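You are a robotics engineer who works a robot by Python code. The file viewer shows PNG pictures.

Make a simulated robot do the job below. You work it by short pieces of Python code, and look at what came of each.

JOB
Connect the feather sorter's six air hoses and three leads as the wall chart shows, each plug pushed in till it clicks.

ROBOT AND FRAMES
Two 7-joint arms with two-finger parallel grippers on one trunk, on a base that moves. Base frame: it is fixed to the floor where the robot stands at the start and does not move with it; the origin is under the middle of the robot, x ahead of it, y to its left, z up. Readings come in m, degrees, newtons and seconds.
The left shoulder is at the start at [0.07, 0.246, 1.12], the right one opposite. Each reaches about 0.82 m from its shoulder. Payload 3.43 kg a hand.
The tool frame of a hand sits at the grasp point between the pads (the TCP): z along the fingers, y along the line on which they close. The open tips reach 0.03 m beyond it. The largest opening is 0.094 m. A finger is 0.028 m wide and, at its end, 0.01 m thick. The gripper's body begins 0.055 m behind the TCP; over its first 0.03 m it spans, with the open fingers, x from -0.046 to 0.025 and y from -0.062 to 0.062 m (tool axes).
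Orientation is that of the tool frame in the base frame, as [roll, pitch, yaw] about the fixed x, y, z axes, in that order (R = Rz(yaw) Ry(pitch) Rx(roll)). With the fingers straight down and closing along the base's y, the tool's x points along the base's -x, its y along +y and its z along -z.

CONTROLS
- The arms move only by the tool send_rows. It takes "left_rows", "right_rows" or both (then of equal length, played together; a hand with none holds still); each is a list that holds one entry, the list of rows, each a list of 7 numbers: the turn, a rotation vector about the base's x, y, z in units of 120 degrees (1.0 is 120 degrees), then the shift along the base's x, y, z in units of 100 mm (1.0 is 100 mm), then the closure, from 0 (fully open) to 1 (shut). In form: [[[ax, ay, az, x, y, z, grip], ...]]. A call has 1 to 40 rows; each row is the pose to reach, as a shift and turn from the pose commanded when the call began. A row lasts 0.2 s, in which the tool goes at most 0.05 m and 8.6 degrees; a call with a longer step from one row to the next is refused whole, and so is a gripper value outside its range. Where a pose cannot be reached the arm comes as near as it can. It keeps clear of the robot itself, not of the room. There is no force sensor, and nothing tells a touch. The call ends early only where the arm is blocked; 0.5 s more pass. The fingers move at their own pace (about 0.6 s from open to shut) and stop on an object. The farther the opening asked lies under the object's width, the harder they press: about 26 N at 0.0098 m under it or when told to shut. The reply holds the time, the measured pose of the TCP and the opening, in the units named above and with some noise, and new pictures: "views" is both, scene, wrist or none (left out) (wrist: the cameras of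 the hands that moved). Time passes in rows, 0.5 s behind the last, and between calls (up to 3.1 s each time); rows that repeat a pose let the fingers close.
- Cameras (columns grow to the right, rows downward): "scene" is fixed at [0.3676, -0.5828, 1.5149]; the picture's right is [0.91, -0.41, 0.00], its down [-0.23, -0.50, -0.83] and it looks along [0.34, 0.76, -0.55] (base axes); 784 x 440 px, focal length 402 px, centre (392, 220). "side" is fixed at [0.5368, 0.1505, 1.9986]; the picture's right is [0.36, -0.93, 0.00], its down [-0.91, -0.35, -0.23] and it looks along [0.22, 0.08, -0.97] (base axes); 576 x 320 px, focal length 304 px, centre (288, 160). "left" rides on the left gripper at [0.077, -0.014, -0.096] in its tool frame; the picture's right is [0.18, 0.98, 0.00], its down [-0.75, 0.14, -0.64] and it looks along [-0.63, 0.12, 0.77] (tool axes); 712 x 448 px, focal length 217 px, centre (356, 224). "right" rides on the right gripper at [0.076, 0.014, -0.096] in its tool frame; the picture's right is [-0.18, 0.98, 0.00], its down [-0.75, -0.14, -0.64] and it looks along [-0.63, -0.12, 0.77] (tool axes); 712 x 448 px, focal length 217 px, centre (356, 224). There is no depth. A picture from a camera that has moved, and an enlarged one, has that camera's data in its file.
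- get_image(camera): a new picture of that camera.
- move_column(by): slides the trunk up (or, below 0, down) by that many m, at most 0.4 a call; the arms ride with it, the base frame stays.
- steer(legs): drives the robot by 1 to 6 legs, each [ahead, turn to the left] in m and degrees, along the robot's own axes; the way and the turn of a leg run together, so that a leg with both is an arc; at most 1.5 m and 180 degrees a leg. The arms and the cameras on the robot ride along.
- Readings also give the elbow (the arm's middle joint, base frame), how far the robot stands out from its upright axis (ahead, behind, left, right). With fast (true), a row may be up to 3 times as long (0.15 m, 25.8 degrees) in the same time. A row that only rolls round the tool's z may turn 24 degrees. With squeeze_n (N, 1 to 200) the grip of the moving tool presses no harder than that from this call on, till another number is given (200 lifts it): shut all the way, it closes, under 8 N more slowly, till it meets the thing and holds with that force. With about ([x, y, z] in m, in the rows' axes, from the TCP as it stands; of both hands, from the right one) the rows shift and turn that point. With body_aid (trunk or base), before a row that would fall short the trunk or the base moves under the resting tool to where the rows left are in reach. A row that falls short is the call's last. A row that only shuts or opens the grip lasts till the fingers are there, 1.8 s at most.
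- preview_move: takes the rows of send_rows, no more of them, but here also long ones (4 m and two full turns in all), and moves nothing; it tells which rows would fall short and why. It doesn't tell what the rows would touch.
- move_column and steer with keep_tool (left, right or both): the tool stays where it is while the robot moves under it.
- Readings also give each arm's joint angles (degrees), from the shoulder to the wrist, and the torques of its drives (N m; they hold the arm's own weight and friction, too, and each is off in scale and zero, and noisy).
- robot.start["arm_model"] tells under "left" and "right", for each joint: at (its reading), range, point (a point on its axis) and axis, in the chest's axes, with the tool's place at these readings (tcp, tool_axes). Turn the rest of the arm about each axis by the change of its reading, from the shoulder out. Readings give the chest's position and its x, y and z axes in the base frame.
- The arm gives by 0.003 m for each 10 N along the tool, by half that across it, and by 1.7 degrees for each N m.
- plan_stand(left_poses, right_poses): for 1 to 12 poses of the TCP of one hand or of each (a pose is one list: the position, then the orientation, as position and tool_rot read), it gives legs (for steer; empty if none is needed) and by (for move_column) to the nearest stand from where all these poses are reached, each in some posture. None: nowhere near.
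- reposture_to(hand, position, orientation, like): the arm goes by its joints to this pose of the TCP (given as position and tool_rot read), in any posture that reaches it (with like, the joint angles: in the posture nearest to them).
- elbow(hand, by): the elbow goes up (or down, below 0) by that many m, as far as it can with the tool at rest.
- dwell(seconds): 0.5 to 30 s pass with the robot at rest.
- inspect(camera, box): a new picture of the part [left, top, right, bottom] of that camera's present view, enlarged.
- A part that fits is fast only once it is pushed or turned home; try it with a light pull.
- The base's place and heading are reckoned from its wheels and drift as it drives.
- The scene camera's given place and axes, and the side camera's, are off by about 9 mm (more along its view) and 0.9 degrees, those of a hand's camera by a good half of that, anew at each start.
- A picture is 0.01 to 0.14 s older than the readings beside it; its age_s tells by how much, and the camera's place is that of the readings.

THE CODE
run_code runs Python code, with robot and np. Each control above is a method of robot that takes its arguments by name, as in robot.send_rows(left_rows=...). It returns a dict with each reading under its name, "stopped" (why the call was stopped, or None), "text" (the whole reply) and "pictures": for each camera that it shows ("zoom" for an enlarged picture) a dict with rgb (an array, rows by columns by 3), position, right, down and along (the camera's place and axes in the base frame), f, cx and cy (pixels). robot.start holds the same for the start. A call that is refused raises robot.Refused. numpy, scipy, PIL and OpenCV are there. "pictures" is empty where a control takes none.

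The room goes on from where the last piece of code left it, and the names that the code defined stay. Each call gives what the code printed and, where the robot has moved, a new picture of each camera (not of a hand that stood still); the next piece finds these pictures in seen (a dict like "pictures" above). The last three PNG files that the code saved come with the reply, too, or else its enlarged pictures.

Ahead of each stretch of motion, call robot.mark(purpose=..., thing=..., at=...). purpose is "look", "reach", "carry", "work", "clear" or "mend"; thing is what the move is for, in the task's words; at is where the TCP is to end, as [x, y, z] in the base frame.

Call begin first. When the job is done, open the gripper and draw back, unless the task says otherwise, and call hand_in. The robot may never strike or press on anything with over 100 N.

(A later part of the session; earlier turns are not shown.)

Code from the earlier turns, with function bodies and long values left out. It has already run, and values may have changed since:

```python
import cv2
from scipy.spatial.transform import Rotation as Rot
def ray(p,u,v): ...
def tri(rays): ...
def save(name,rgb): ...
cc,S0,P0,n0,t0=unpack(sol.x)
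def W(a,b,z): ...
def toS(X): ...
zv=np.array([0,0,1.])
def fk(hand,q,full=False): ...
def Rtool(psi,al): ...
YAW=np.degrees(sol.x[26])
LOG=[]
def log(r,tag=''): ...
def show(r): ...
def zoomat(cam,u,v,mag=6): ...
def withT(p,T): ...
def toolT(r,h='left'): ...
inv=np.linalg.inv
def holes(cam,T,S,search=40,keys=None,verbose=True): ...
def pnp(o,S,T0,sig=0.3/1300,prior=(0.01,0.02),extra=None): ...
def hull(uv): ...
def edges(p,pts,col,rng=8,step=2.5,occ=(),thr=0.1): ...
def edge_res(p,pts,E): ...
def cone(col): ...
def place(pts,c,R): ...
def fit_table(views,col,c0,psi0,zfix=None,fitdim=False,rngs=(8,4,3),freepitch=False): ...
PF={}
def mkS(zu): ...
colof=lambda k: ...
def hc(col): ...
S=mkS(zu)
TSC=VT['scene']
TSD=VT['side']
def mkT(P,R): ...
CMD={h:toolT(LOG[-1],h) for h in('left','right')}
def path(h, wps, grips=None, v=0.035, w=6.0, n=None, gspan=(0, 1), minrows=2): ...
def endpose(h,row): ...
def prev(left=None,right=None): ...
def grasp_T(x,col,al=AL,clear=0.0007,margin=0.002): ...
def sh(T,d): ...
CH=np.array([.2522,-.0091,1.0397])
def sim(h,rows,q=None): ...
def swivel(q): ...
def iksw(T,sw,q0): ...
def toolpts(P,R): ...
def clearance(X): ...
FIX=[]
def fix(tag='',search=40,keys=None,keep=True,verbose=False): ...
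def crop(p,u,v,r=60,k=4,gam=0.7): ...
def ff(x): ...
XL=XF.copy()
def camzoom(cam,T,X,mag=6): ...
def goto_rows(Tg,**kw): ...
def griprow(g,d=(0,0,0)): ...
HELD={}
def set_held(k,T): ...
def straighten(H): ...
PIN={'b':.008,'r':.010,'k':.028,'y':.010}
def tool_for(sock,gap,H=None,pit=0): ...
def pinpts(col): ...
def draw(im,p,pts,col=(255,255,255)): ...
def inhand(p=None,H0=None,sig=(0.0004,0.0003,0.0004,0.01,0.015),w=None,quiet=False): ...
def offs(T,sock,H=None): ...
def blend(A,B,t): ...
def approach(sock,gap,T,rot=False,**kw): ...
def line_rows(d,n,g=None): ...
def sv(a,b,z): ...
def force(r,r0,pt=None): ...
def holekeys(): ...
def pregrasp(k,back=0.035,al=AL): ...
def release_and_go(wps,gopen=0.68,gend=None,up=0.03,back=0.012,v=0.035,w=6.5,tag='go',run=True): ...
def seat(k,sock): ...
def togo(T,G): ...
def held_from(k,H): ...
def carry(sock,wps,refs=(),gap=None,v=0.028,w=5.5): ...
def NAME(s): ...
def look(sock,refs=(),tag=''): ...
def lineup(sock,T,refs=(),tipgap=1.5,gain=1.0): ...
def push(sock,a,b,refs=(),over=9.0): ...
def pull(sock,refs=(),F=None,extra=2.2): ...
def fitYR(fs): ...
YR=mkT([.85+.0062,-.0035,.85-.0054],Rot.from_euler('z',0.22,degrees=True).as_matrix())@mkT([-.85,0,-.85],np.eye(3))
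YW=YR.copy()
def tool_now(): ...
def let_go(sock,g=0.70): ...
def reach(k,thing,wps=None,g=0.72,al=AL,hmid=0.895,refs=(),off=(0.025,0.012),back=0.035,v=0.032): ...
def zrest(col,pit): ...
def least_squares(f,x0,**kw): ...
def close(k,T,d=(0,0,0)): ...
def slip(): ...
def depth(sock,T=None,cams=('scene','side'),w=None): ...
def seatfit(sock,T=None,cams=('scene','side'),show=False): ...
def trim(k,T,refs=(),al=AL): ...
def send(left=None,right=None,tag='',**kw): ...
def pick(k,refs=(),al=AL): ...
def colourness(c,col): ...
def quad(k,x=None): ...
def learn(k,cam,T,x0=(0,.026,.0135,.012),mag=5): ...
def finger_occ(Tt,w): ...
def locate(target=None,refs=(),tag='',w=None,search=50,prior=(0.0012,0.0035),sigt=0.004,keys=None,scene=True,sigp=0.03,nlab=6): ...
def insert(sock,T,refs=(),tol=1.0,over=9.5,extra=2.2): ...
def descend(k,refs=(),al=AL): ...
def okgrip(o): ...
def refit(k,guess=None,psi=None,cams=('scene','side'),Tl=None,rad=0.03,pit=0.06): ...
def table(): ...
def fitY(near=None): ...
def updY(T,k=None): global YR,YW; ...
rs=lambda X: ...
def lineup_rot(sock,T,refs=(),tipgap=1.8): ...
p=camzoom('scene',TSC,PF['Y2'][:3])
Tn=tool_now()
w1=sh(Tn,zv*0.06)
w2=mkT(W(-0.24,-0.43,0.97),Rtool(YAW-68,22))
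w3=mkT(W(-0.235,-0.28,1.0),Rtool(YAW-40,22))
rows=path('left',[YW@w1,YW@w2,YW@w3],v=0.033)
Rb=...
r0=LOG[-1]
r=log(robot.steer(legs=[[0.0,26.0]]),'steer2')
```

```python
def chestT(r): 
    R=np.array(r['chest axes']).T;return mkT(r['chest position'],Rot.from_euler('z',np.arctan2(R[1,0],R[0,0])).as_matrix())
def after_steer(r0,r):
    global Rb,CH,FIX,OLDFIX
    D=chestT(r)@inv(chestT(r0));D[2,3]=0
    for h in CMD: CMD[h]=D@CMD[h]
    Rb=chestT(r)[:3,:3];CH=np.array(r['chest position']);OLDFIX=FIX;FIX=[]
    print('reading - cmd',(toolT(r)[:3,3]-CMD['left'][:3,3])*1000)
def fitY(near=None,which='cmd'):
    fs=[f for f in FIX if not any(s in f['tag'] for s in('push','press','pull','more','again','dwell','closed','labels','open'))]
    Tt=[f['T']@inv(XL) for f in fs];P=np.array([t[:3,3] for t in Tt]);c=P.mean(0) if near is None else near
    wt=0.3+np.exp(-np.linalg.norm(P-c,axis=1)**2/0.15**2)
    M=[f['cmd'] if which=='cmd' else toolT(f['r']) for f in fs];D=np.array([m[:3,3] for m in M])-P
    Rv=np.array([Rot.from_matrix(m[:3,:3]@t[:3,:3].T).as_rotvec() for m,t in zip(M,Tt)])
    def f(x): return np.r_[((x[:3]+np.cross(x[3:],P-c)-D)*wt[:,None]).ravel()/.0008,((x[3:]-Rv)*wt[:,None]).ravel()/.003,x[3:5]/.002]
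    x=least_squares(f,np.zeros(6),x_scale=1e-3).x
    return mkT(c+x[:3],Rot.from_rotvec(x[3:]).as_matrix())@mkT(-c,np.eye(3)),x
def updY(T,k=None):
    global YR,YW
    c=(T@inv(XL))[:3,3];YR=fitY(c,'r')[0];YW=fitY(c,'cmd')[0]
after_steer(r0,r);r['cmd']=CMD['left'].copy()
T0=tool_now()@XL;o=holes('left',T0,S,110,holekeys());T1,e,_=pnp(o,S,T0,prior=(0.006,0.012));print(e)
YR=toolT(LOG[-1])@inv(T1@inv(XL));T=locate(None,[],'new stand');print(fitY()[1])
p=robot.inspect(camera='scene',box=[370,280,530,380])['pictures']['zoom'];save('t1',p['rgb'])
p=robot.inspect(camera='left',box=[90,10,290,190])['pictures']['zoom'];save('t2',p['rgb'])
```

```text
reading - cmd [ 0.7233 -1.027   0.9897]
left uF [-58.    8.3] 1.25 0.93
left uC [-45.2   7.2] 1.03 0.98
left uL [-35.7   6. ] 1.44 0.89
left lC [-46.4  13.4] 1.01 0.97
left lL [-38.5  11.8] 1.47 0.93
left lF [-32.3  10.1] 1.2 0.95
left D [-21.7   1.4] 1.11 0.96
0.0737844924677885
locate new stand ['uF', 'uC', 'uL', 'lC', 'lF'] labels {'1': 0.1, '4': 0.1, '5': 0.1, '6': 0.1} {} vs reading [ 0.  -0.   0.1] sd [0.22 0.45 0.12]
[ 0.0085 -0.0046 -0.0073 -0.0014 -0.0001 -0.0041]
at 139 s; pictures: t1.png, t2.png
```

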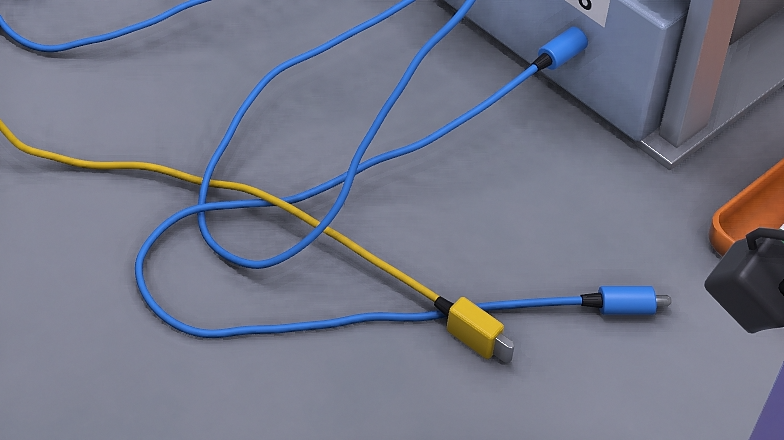

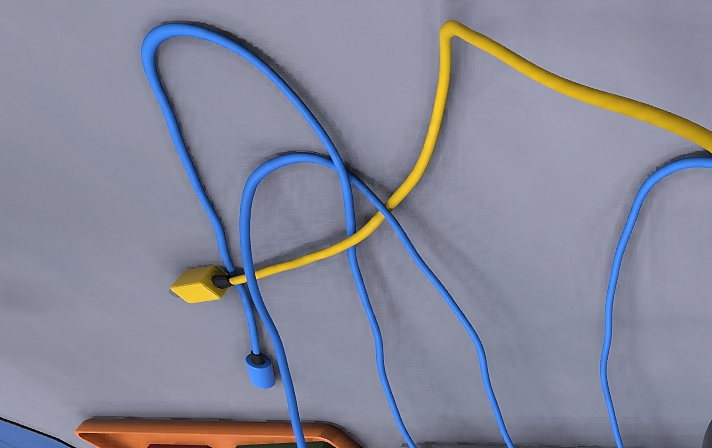

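```python
HELD['r0']=LOG[-1]
w3=mkT(W(-0.2,0.085,0.99),Rtool(YAW-4,22))
rows=path('left',[YW@w3],v=0.025)
if prev(rows):
    r=send(rows,tag='draw Y2');print(toS(r['left_elbow']));T=locate(None,[],'draw');slip()
p=robot.inspect(camera='scene',box=[340,260,530,380])['pictures']['zoom'];save('t1',p['rgb'])
```

```text
every row is in reach
>> draw Y2 t 141.0 stopped None err [ 0.4 -0.3 -0.8] [ 0.4  0.  -0.2] w 0.0168 q [136, 70, 63, 126, -55, -94, 71] elbow b 0.3
[-0.5107  0.3036  1.1199]
locate draw ['uF', 'lC', 'lL', 'D'] labels {'1': 0.1, 'C': 0.4, '2': 0.4, '3': 0.3, 'D': 0.1, '4': 0.2} {} vs reading [ 0.7 -0.3  0.6] sd [0.26 0.44 0.11]
slip (along,left,up) mm [ 0.06 -0.02  0.05] pitch-down,yaw [0.33 0.14]
at 142 s; pictures: scene, left, side, inhand.png, t1.png
```

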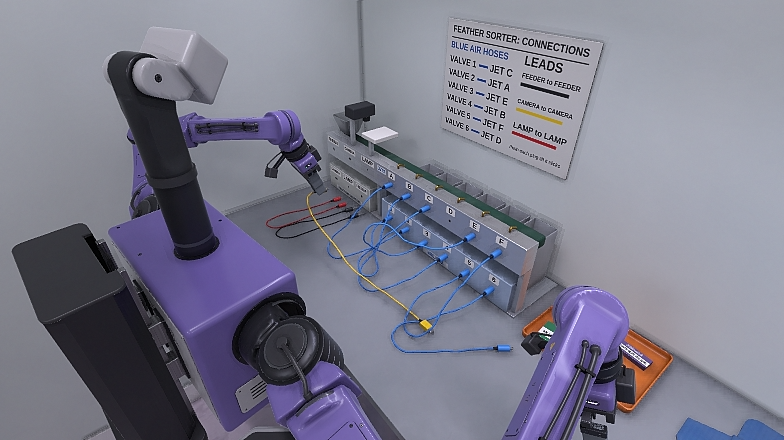

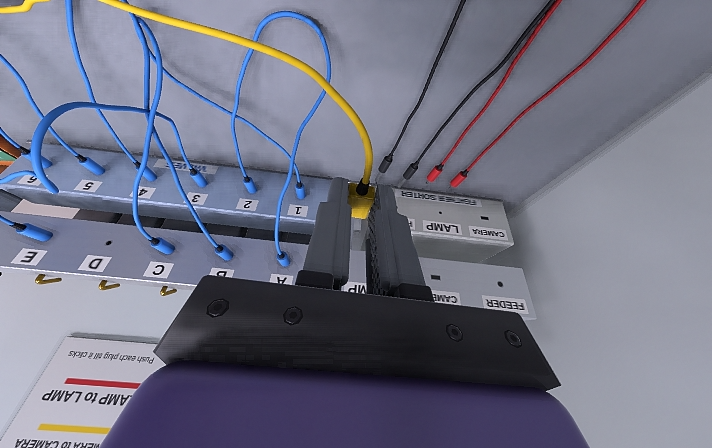

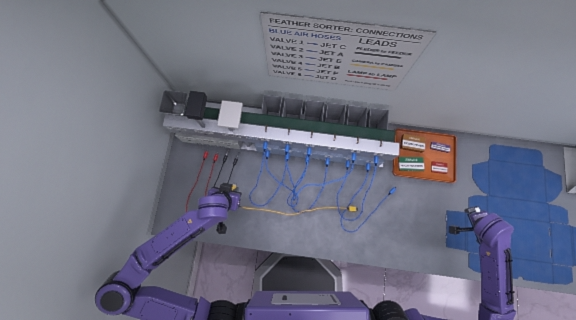

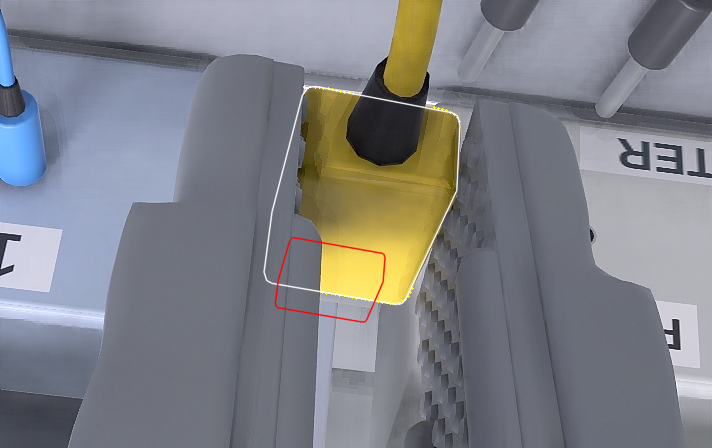

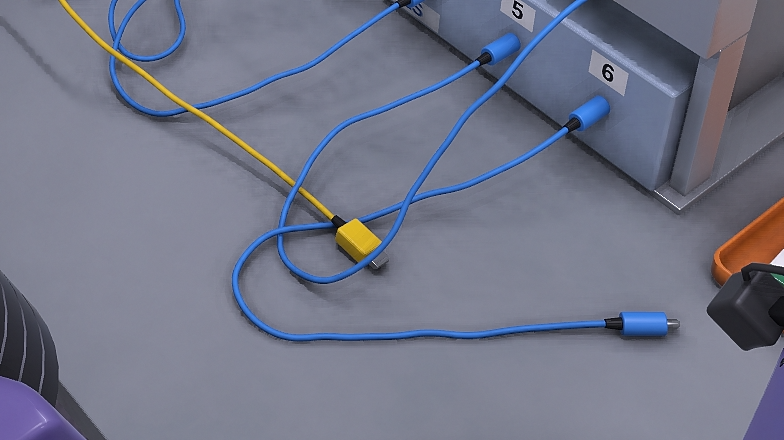

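```python
w3=mkT(W(-0.275,0.2,1.01),Rtool(YAW+4,20))
rows=path('left',[YW@w3],v=0.025);print(sim('left',rows)[-1].round(0))
if prev(rows):
    r=send(rows,tag='draw Y2');print(toS(r['left_elbow']));T=locate(None,[],'draw');slip()
p=robot.inspect(camera='scene',box=[320,250,510,370])['pictures']['zoom'];save('t1',p['rgb'])
```

```text
[ 138.   96.   71.  130.  -44. -121.   73.    0.]
every row is in reach
>> draw Y2 t 143.9 stopped None err [-0.9 -0.5  0.8] [ 0.2 -0.1 -0.2] w 0.0167 q [146, 96, 64, 130, -43, -123, 74] elbow b 0.32
[-0.6043  0.3175  1.0294]
locate draw ['uL', 'D'] labels {'A': 0.1, 'B': 0.1, '1': 0.1, '2': 0.1, 'C': 0.1, '3': 0.1} {} vs reading [ 0.9  0.3 -0.2] sd [0.23 0.47 0.54]
slip (along,left,up) mm [ 0.04 -0.03  0.05] pitch-down,yaw [0.3  0.13]
at 144 s; pictures: scene, left, side, inhand.png, t1.png
```

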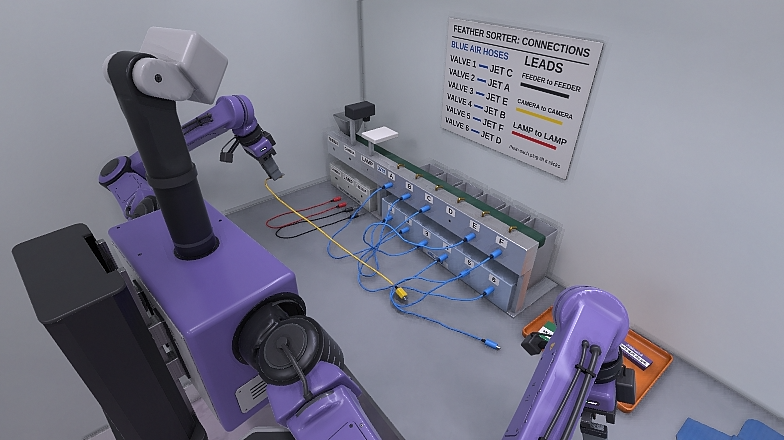

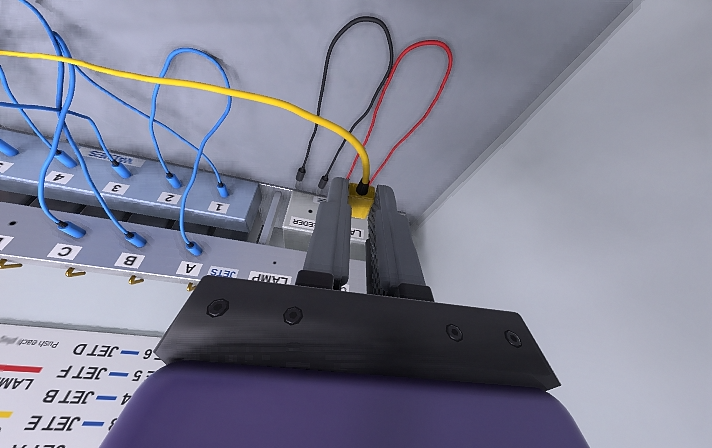

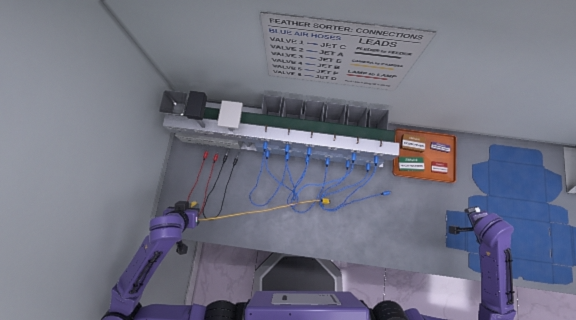

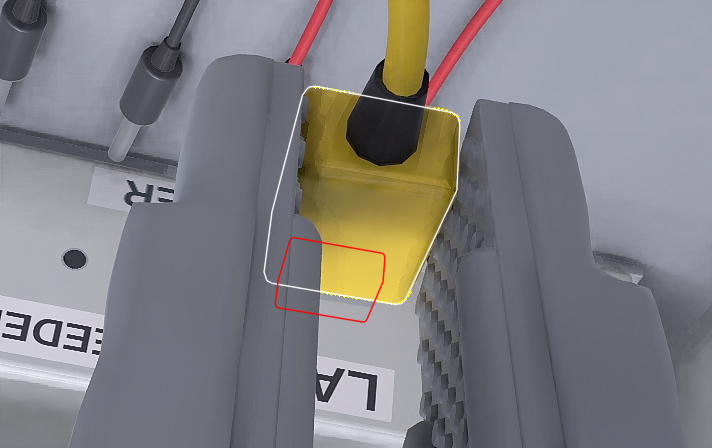

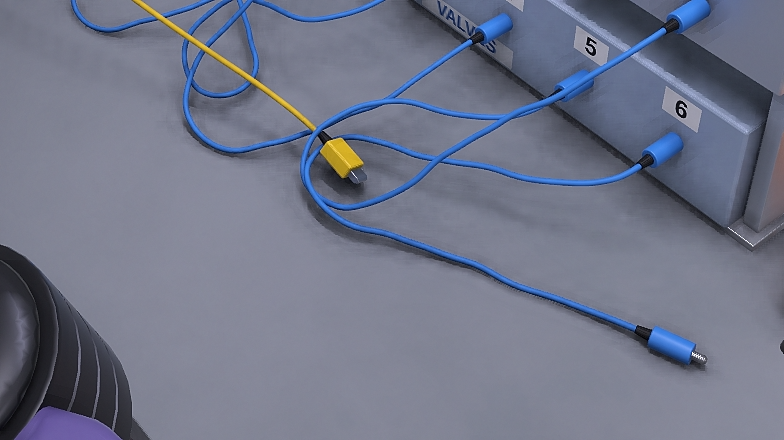

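```python
p=zoomat('scene',403,296);save('t1',cv2.resize(p['rgb'][60:380,200:620],None,fx=2.5,fy=2.5,interpolation=cv2.INTER_CUBIC));ps=withT(p,TSC)
q=zoomat('side',335,192);save('t2',cv2.resize(q['rgb'],None,fx=2,fy=2,interpolation=cv2.INTER_CUBIC));pd=withT(q,TSD)
def cen(p,col='y'):
    m=cv2.morphologyEx((colourness(p['rgb'].astype(float),col)>0.17).astype(np.uint8),cv2.MORPH_OPEN,np.ones((11,11),np.uint8));yy,xx=np.nonzero(m);return xx.mean()+.5,yy.mean()+.5
X,e=tri([ray(ps,*cen(ps)),ray(pd,*cen(pd))]);print(toS(X),e)
print(LOG[-1]['left_joint torques'])
```

```text
[-0.1664 -0.2515  0.8088] [np.float64(0.00025575941593895357), np.float64(0.00025575941593893183)]
[4.27, -10.78, 9.68, -2.14, -0.11, -0.23, 0.14]
at 144 s; pictures: t1.png, t2.png
```

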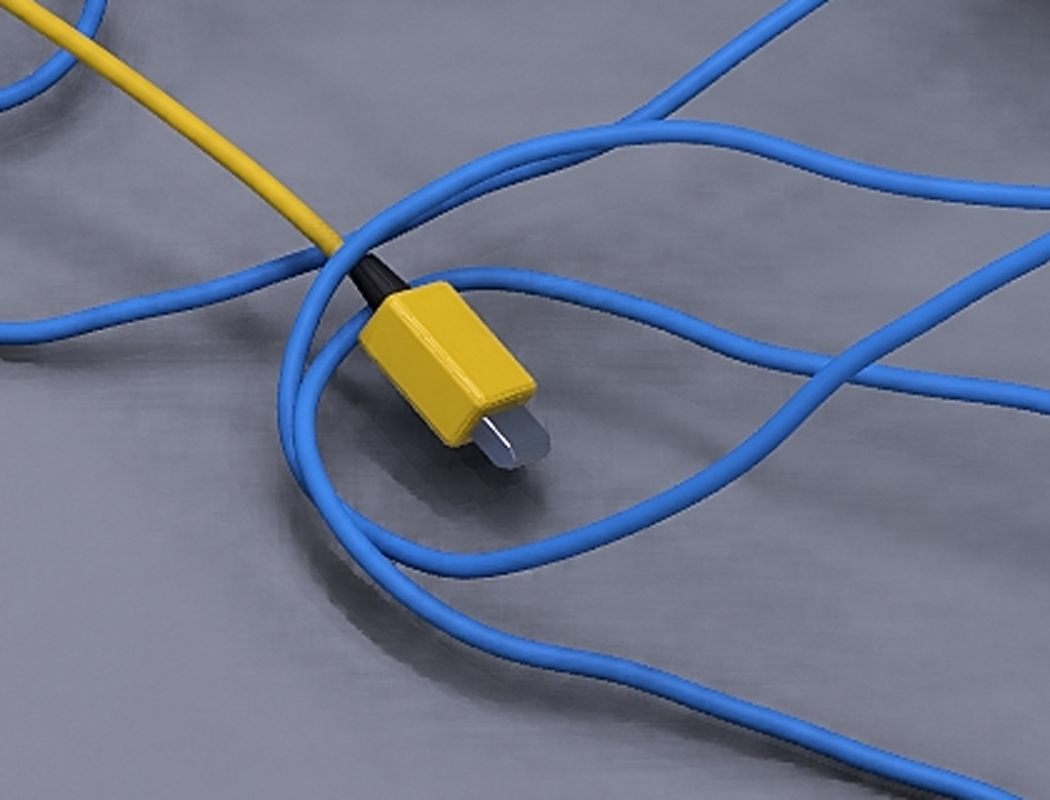

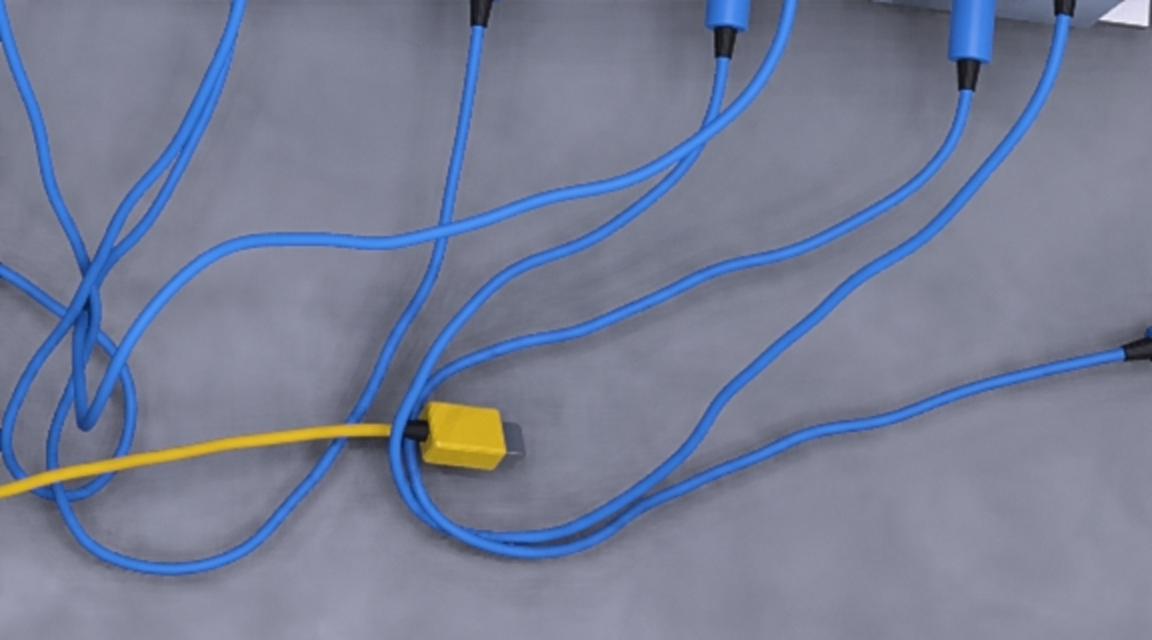

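```python
robot.mark(purpose='carry',thing=NAME('lC'),at=[float(x) for x in (YW@tool_for('lC',0.013))[:3,3]])
HELD['r0']=LOG[-1]
w3=mkT(W(-0.25,0.21,1.13),Rtool(YAW+4,24))
rows=path('left',[YW@w3],v=0.025);print(sim('left',rows)[-1].round(0))
def snag(u=395,v=285):
    p=robot.inspect(camera='scene',box=[u-95,v-70,u+95,v+70])['pictures']['zoom'];save('t1',p['rgb'])
    q=robot.inspect(camera='side',box=[270,150,400,240])['pictures']['zoom'];save('t2',cv2.resize(q['rgb'],None,fx=1.5,fy=1.5,interpolation=cv2.INTER_CUBIC))
if prev(rows):
    r=send(rows,tag='raise Y2');print(toS(r['left_elbow']),r['left_joint torques']);slip()
snag()
```

```text
[ 144.   81.   78.  112.  -30. -131.   77.    0.]
every row is in reach
>> raise Y2 t 146.1 stopped None err [ 0.6  0.  -0.1] [ 0.5 -0.  -0.1] w 0.0167 q [152, 80, 70, 112, -30, -129, 76] elbow b 0.31
[-0.5654  0.3141  1.1023] [5.28, -10.21, 9.19, -2.61, -0.27, -0.14, 0.1]
slip (along,left,up) mm [ 0.06 -0.06  0.01] pitch-down,yaw [0.25 0.26]
at 146 s; pictures: scene, left, side, inhand.png, t1.png, t2.png
```

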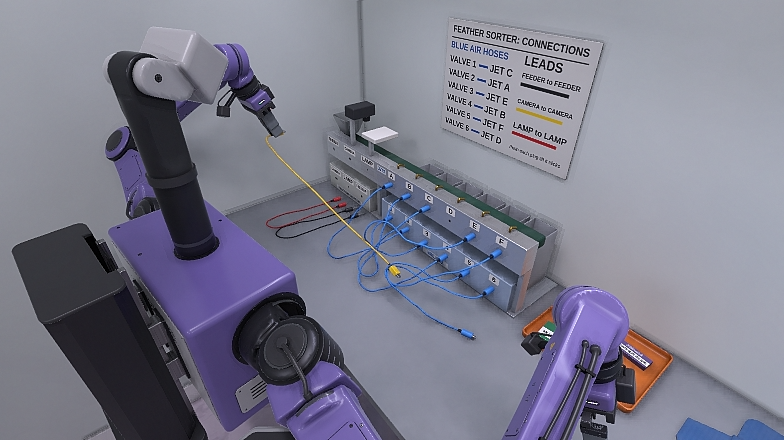

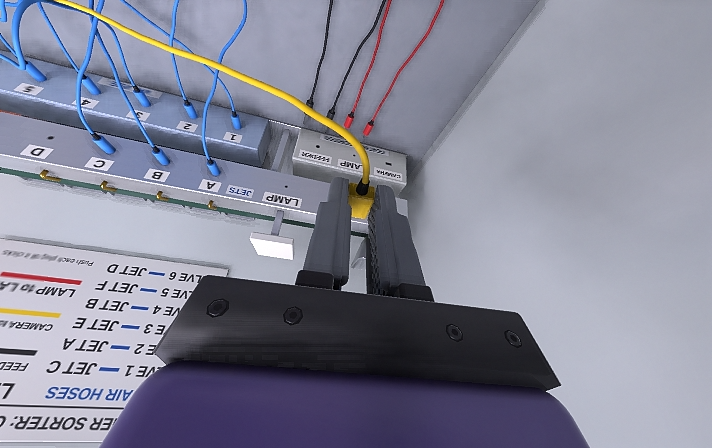

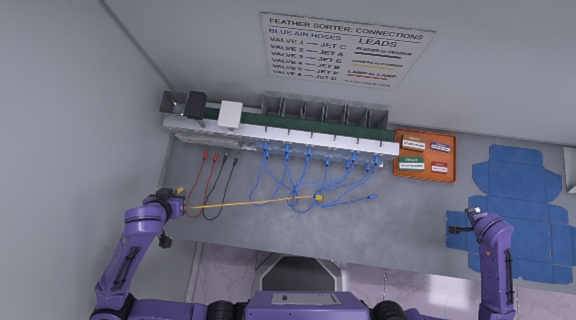

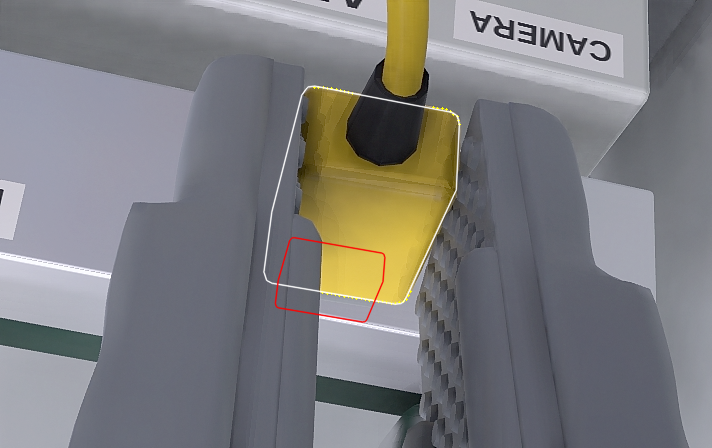

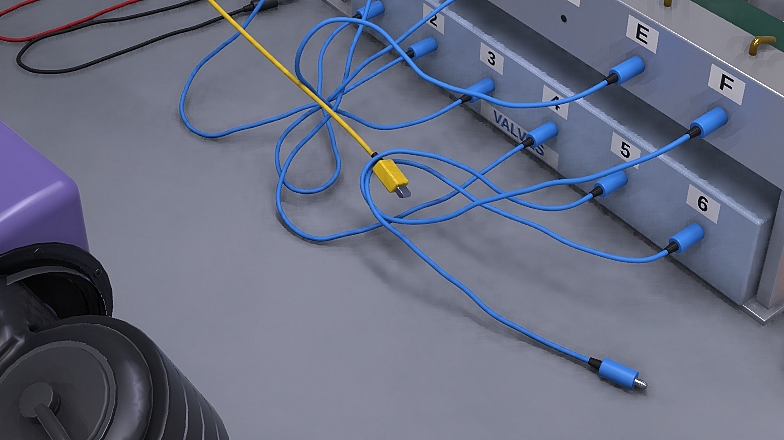

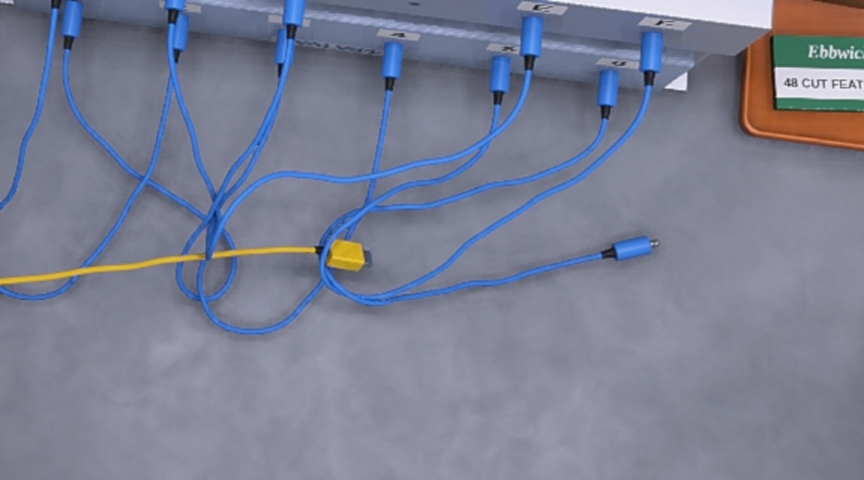

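```python
HELD['r0']=LOG[-1]
w3=mkT(W(-0.255,0.28,1.085),Rtool(YAW+4,24))
rows=path('left',[YW@w3],v=0.025);print(sim('left',rows)[-1].round(0))
if prev(rows):
    r=send(rows,tag='draw Y2');print(toS(r['left_elbow']),r['left_joint torques']);slip()
snag()
```

```text
[ 143.   91.   74.  111.  -39. -128.   63.    0.]
every row is in reach
>> draw Y2 t 147.6 stopped None err [ 1.  -1.6 -0.2] [ 0.5 -0.  -0.1] w 0.0167 q [150, 91, 67, 111, -39, -128, 64] elbow b 0.32
[-0.5916  0.3202  1.0535] [4.63, -11.94, 10.21, -2.02, -0.37, -0.32, 0.04]
slip (along,left,up) mm [0.08 0.02 0.01] pitch-down,yaw [0.83 0.82]
at 149 s; pictures: scene, left, side, inhand.png, t1.png, t2.png
```

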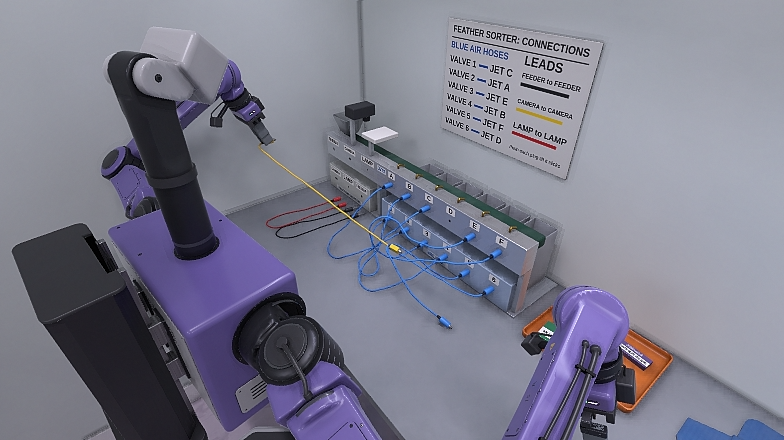

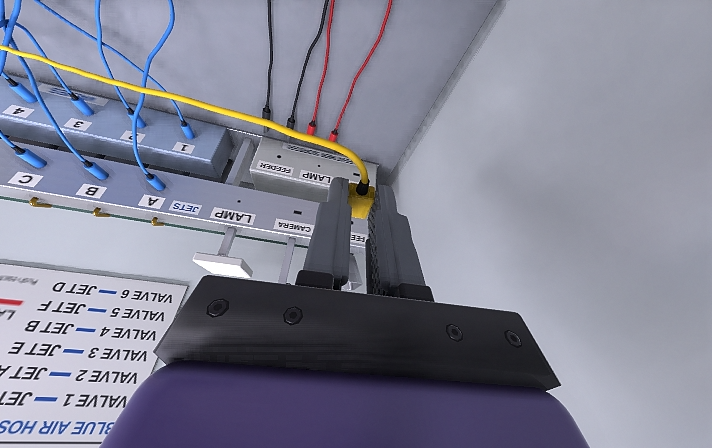

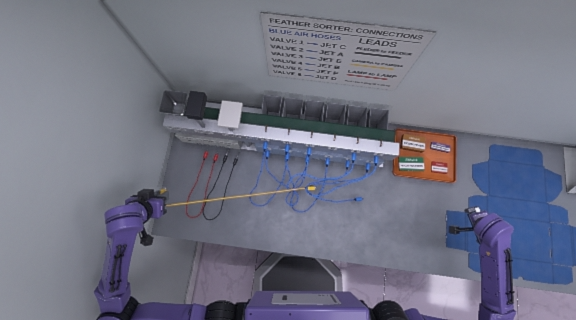

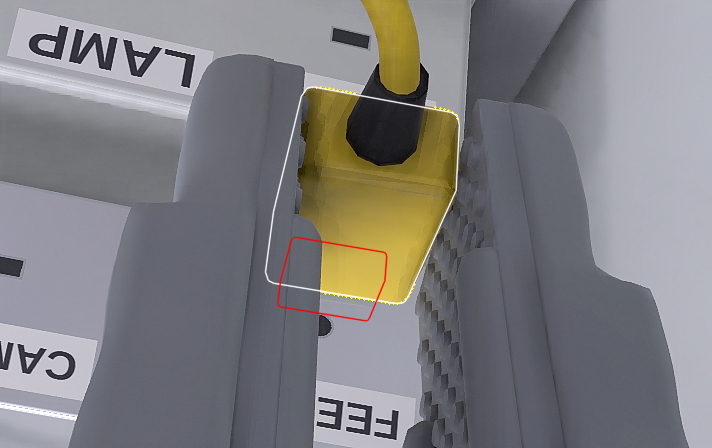

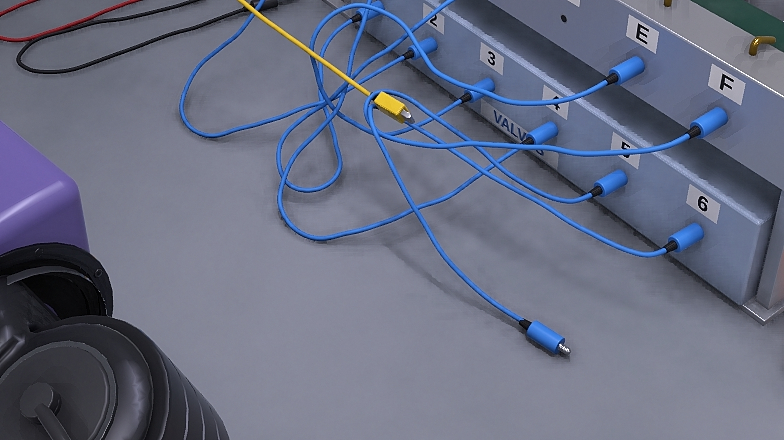

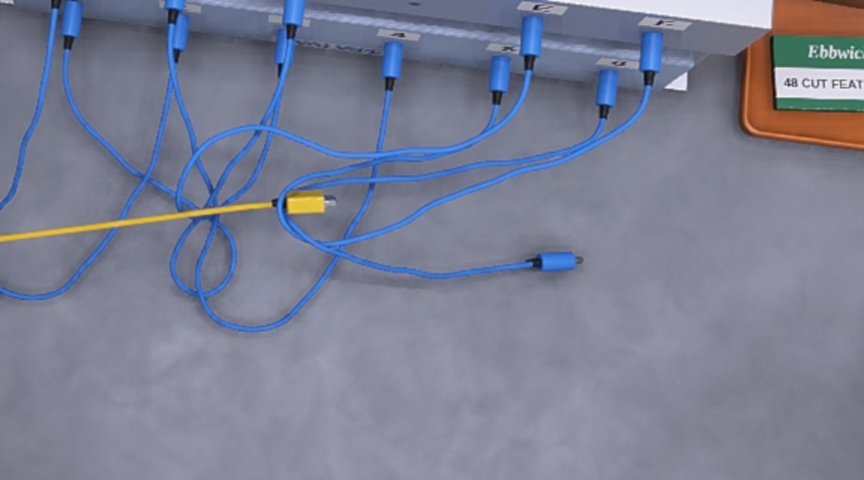

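```python
p=zoomat('scene',396,249);save('t1',cv2.resize(p['rgb'][110:330,270:530],None,fx=4,fy=4,interpolation=cv2.INTER_CUBIC));ps=withT(p,TSC)
q=zoomat('side',312,188);save('t2',cv2.resize(q['rgb'][80:240,170:410],None,fx=4,fy=4,interpolation=cv2.INTER_CUBIC));pd=withT(q,TSD)
X,e=tri([ray(ps,*cen(ps)),ray(pd,*cen(pd))]);print(toS(X),e)
print(force(LOG[-1],LOG[-2]))
```

```text
[-0.1359 -0.1853  0.8966] [np.float64(0.0004581805058631564), np.float64(0.0004581805058631475)]
(array([-1. ,  0.1,  1.6]), array([-2.5, -3.2,  1.2,  1.9, -0.7, -1.1, -0.6]))
at 149 s; pictures: t1.png, t2.png
```

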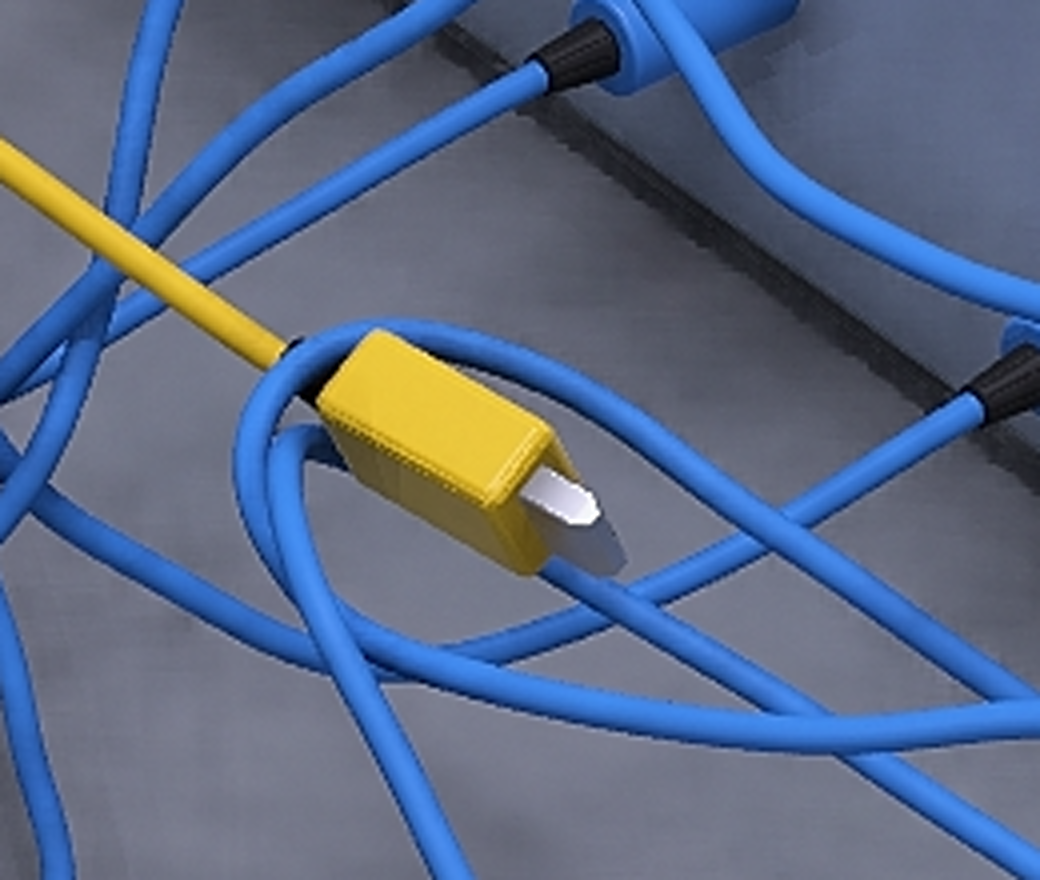

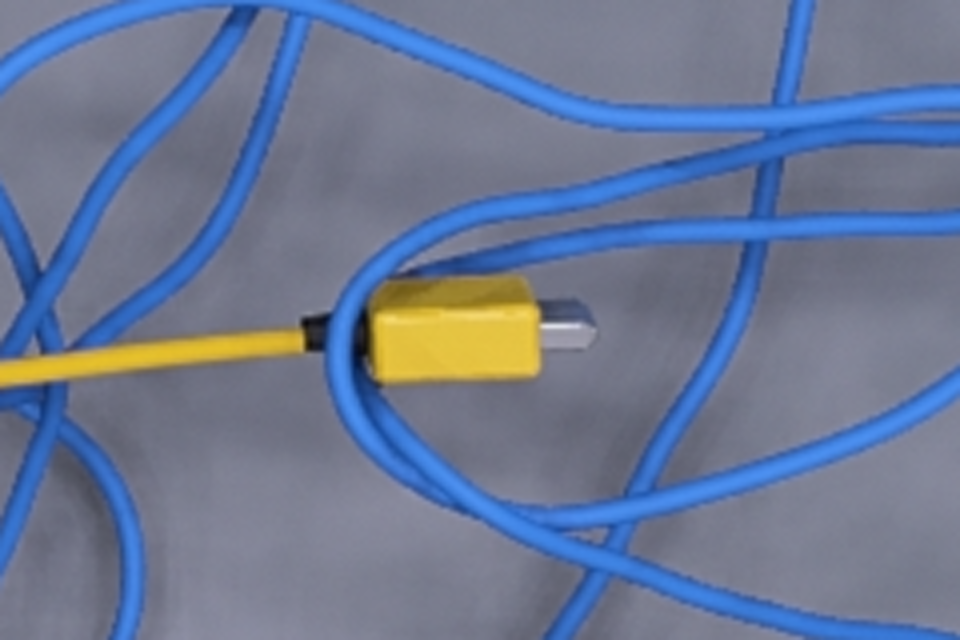

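```python
RS=LOG[-1]
u=toS((tool_now()@HELD['T'])[:3,3])-toS(X);u/=np.linalg.norm(u);print(u)
UD=n0*u[0]+t0*u[1]+zv*u[2]
r=send(line_rows(UD*0.02,3),tag='draw Y2');print(force(r,RS),r['left_joint torques']);slip();snag()
```

```text
[-0.2035  0.926   0.3178]
>> draw Y2 t 149.9 stopped None err [ 1.5 -1.3 -0.3] [ 0.2  0.  -0.1] w 0.0167 q [151, 91, 68, 108, -38, -130, 62] elbow b 0.32
(array([-0.8,  1.1,  1.1]), array([ 0.3, -0.3, -0.2,  0.8, -0.3, -0.1, -0.6])) [5.23, -11.99, 10.57, -2.06, -0.64, -0.54, -0.02]
slip (along,left,up) mm [-0.01  0.08  0.03] pitch-down,yaw [0.48 0.55]
at 150 s; pictures: scene, left, side, inhand.png, t1.png, t2.png
```

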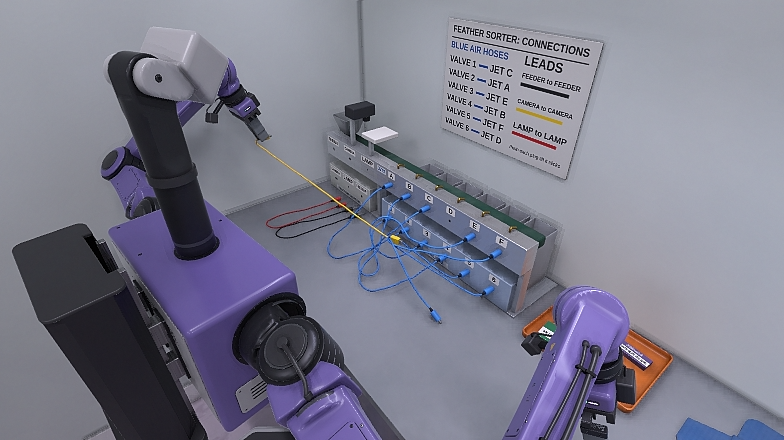

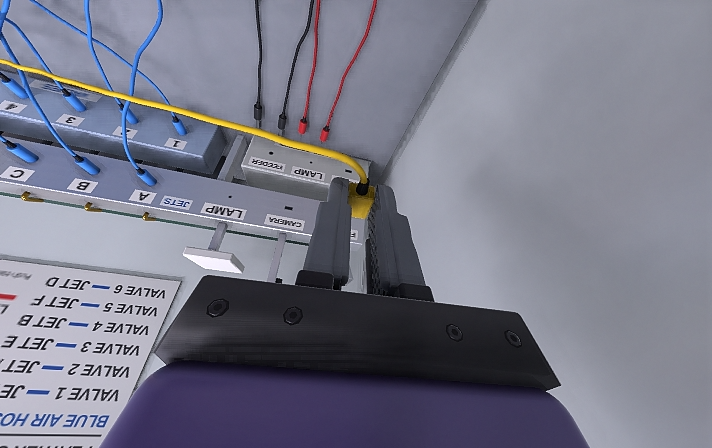

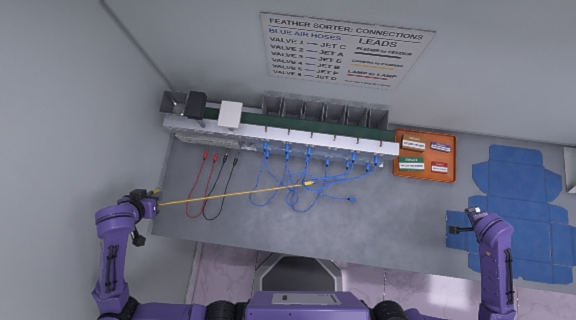

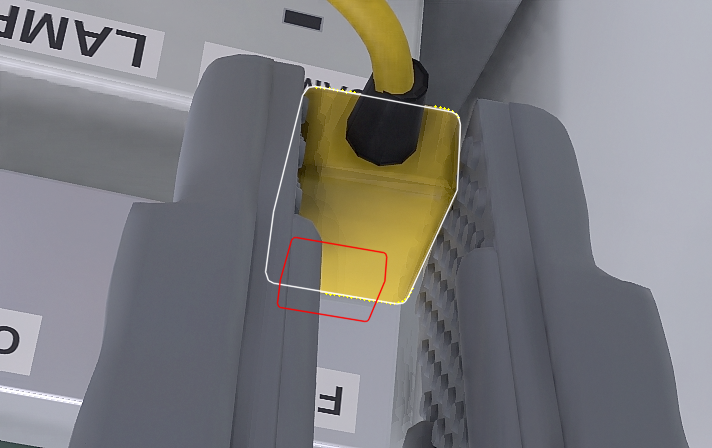

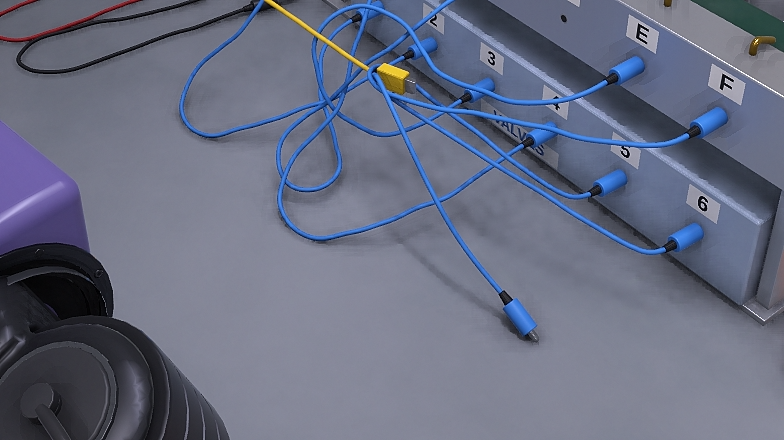

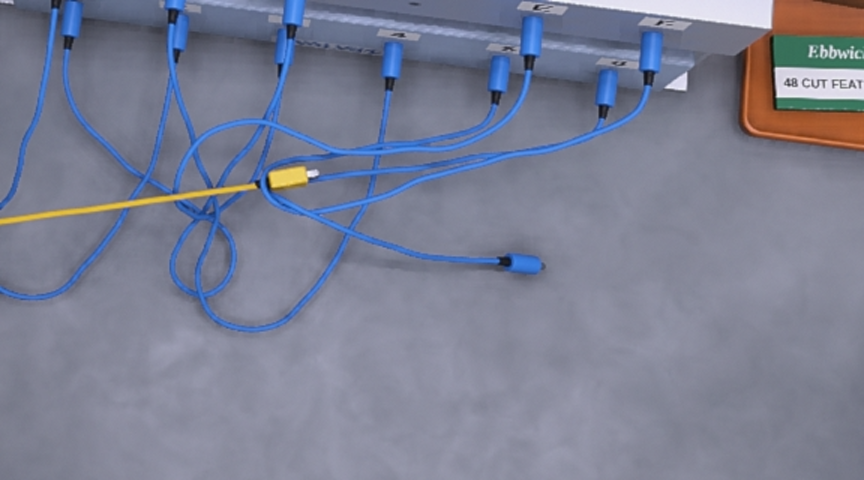

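```python
p=zoomat('scene',396,243);save('t1',cv2.resize(p['rgb'][110:330,280:540],None,fx=4,fy=4,interpolation=cv2.INTER_CUBIC));ps=withT(p,TSC)
q=zoomat('side',312,186);save('t2',cv2.resize(q['rgb'][80:240,170:410],None,fx=4,fy=4,interpolation=cv2.INTER_CUBIC));pd=withT(q,TSD)
X,e=tri([ray(ps,*cen(ps)),ray(pd,*cen(pd))]);print(toS(X),e)
T=locate(None,[],'snag');p=robot.inspect(camera='left',box=[0,0,200,126])['pictures']['zoom'];save('t3',p['rgb'])
```

```text
[-0.1282 -0.1684  0.9181] [np.float64(0.0045347432416766986), np.float64(0.004534743241676387)]
locate snag ['uC', 'uL', 'lC', 'lF'] labels {'A': 0.1, 'B': 0.1, '1': 0.1, '2': 0.0, 'C': 0.1, '3': 0.1} {} vs reading [-0.7 -0.   0.3] sd [0.26 0.37 0.32]
at 150 s; pictures: t1.png, t2.png, t3.png
```

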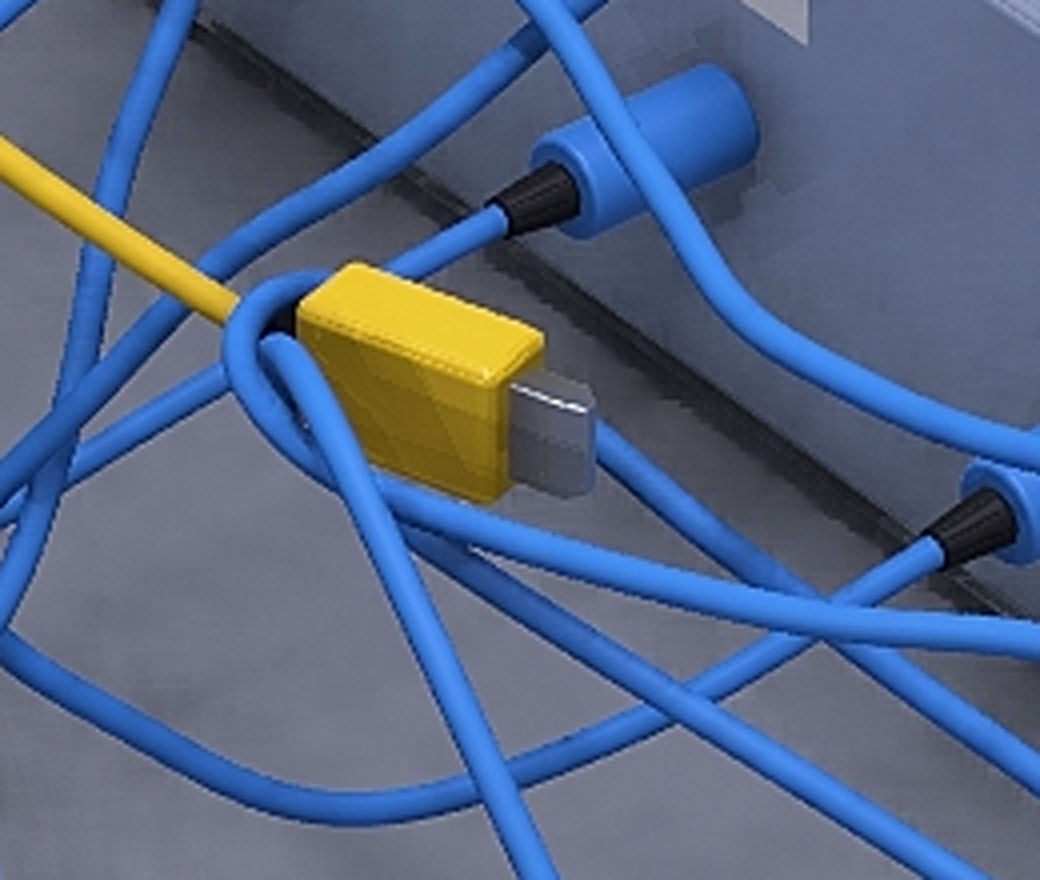

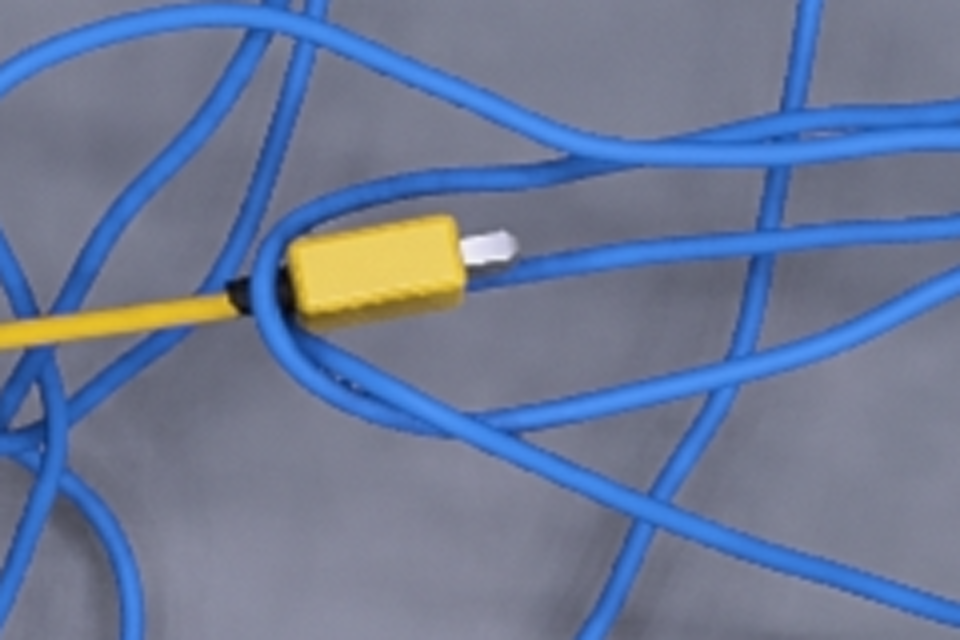

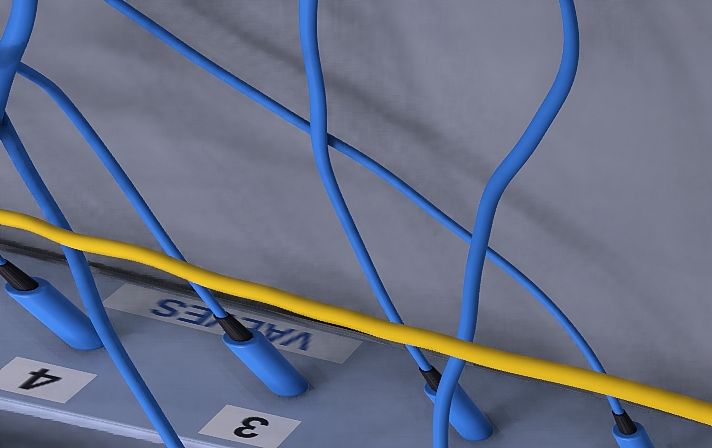

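```python
import inspect as _i
r=robot.get_image(camera='scene'); sc=r['pictures']['scene']
r2=robot.get_image(camera='side'); sd=r2['pictures']['side']
from PIL import Image
Image.fromarray(sc['rgb']).resize((1568,880),Image.LANCZOS).save('sc.png')
Image.fromarray(sd['rgb']).resize((1440,800),Image.LANCZOS).save('sd.png')
print(r['text'])
```

```text
taken
at 150 s; pictures: sc.png, sd.png
```

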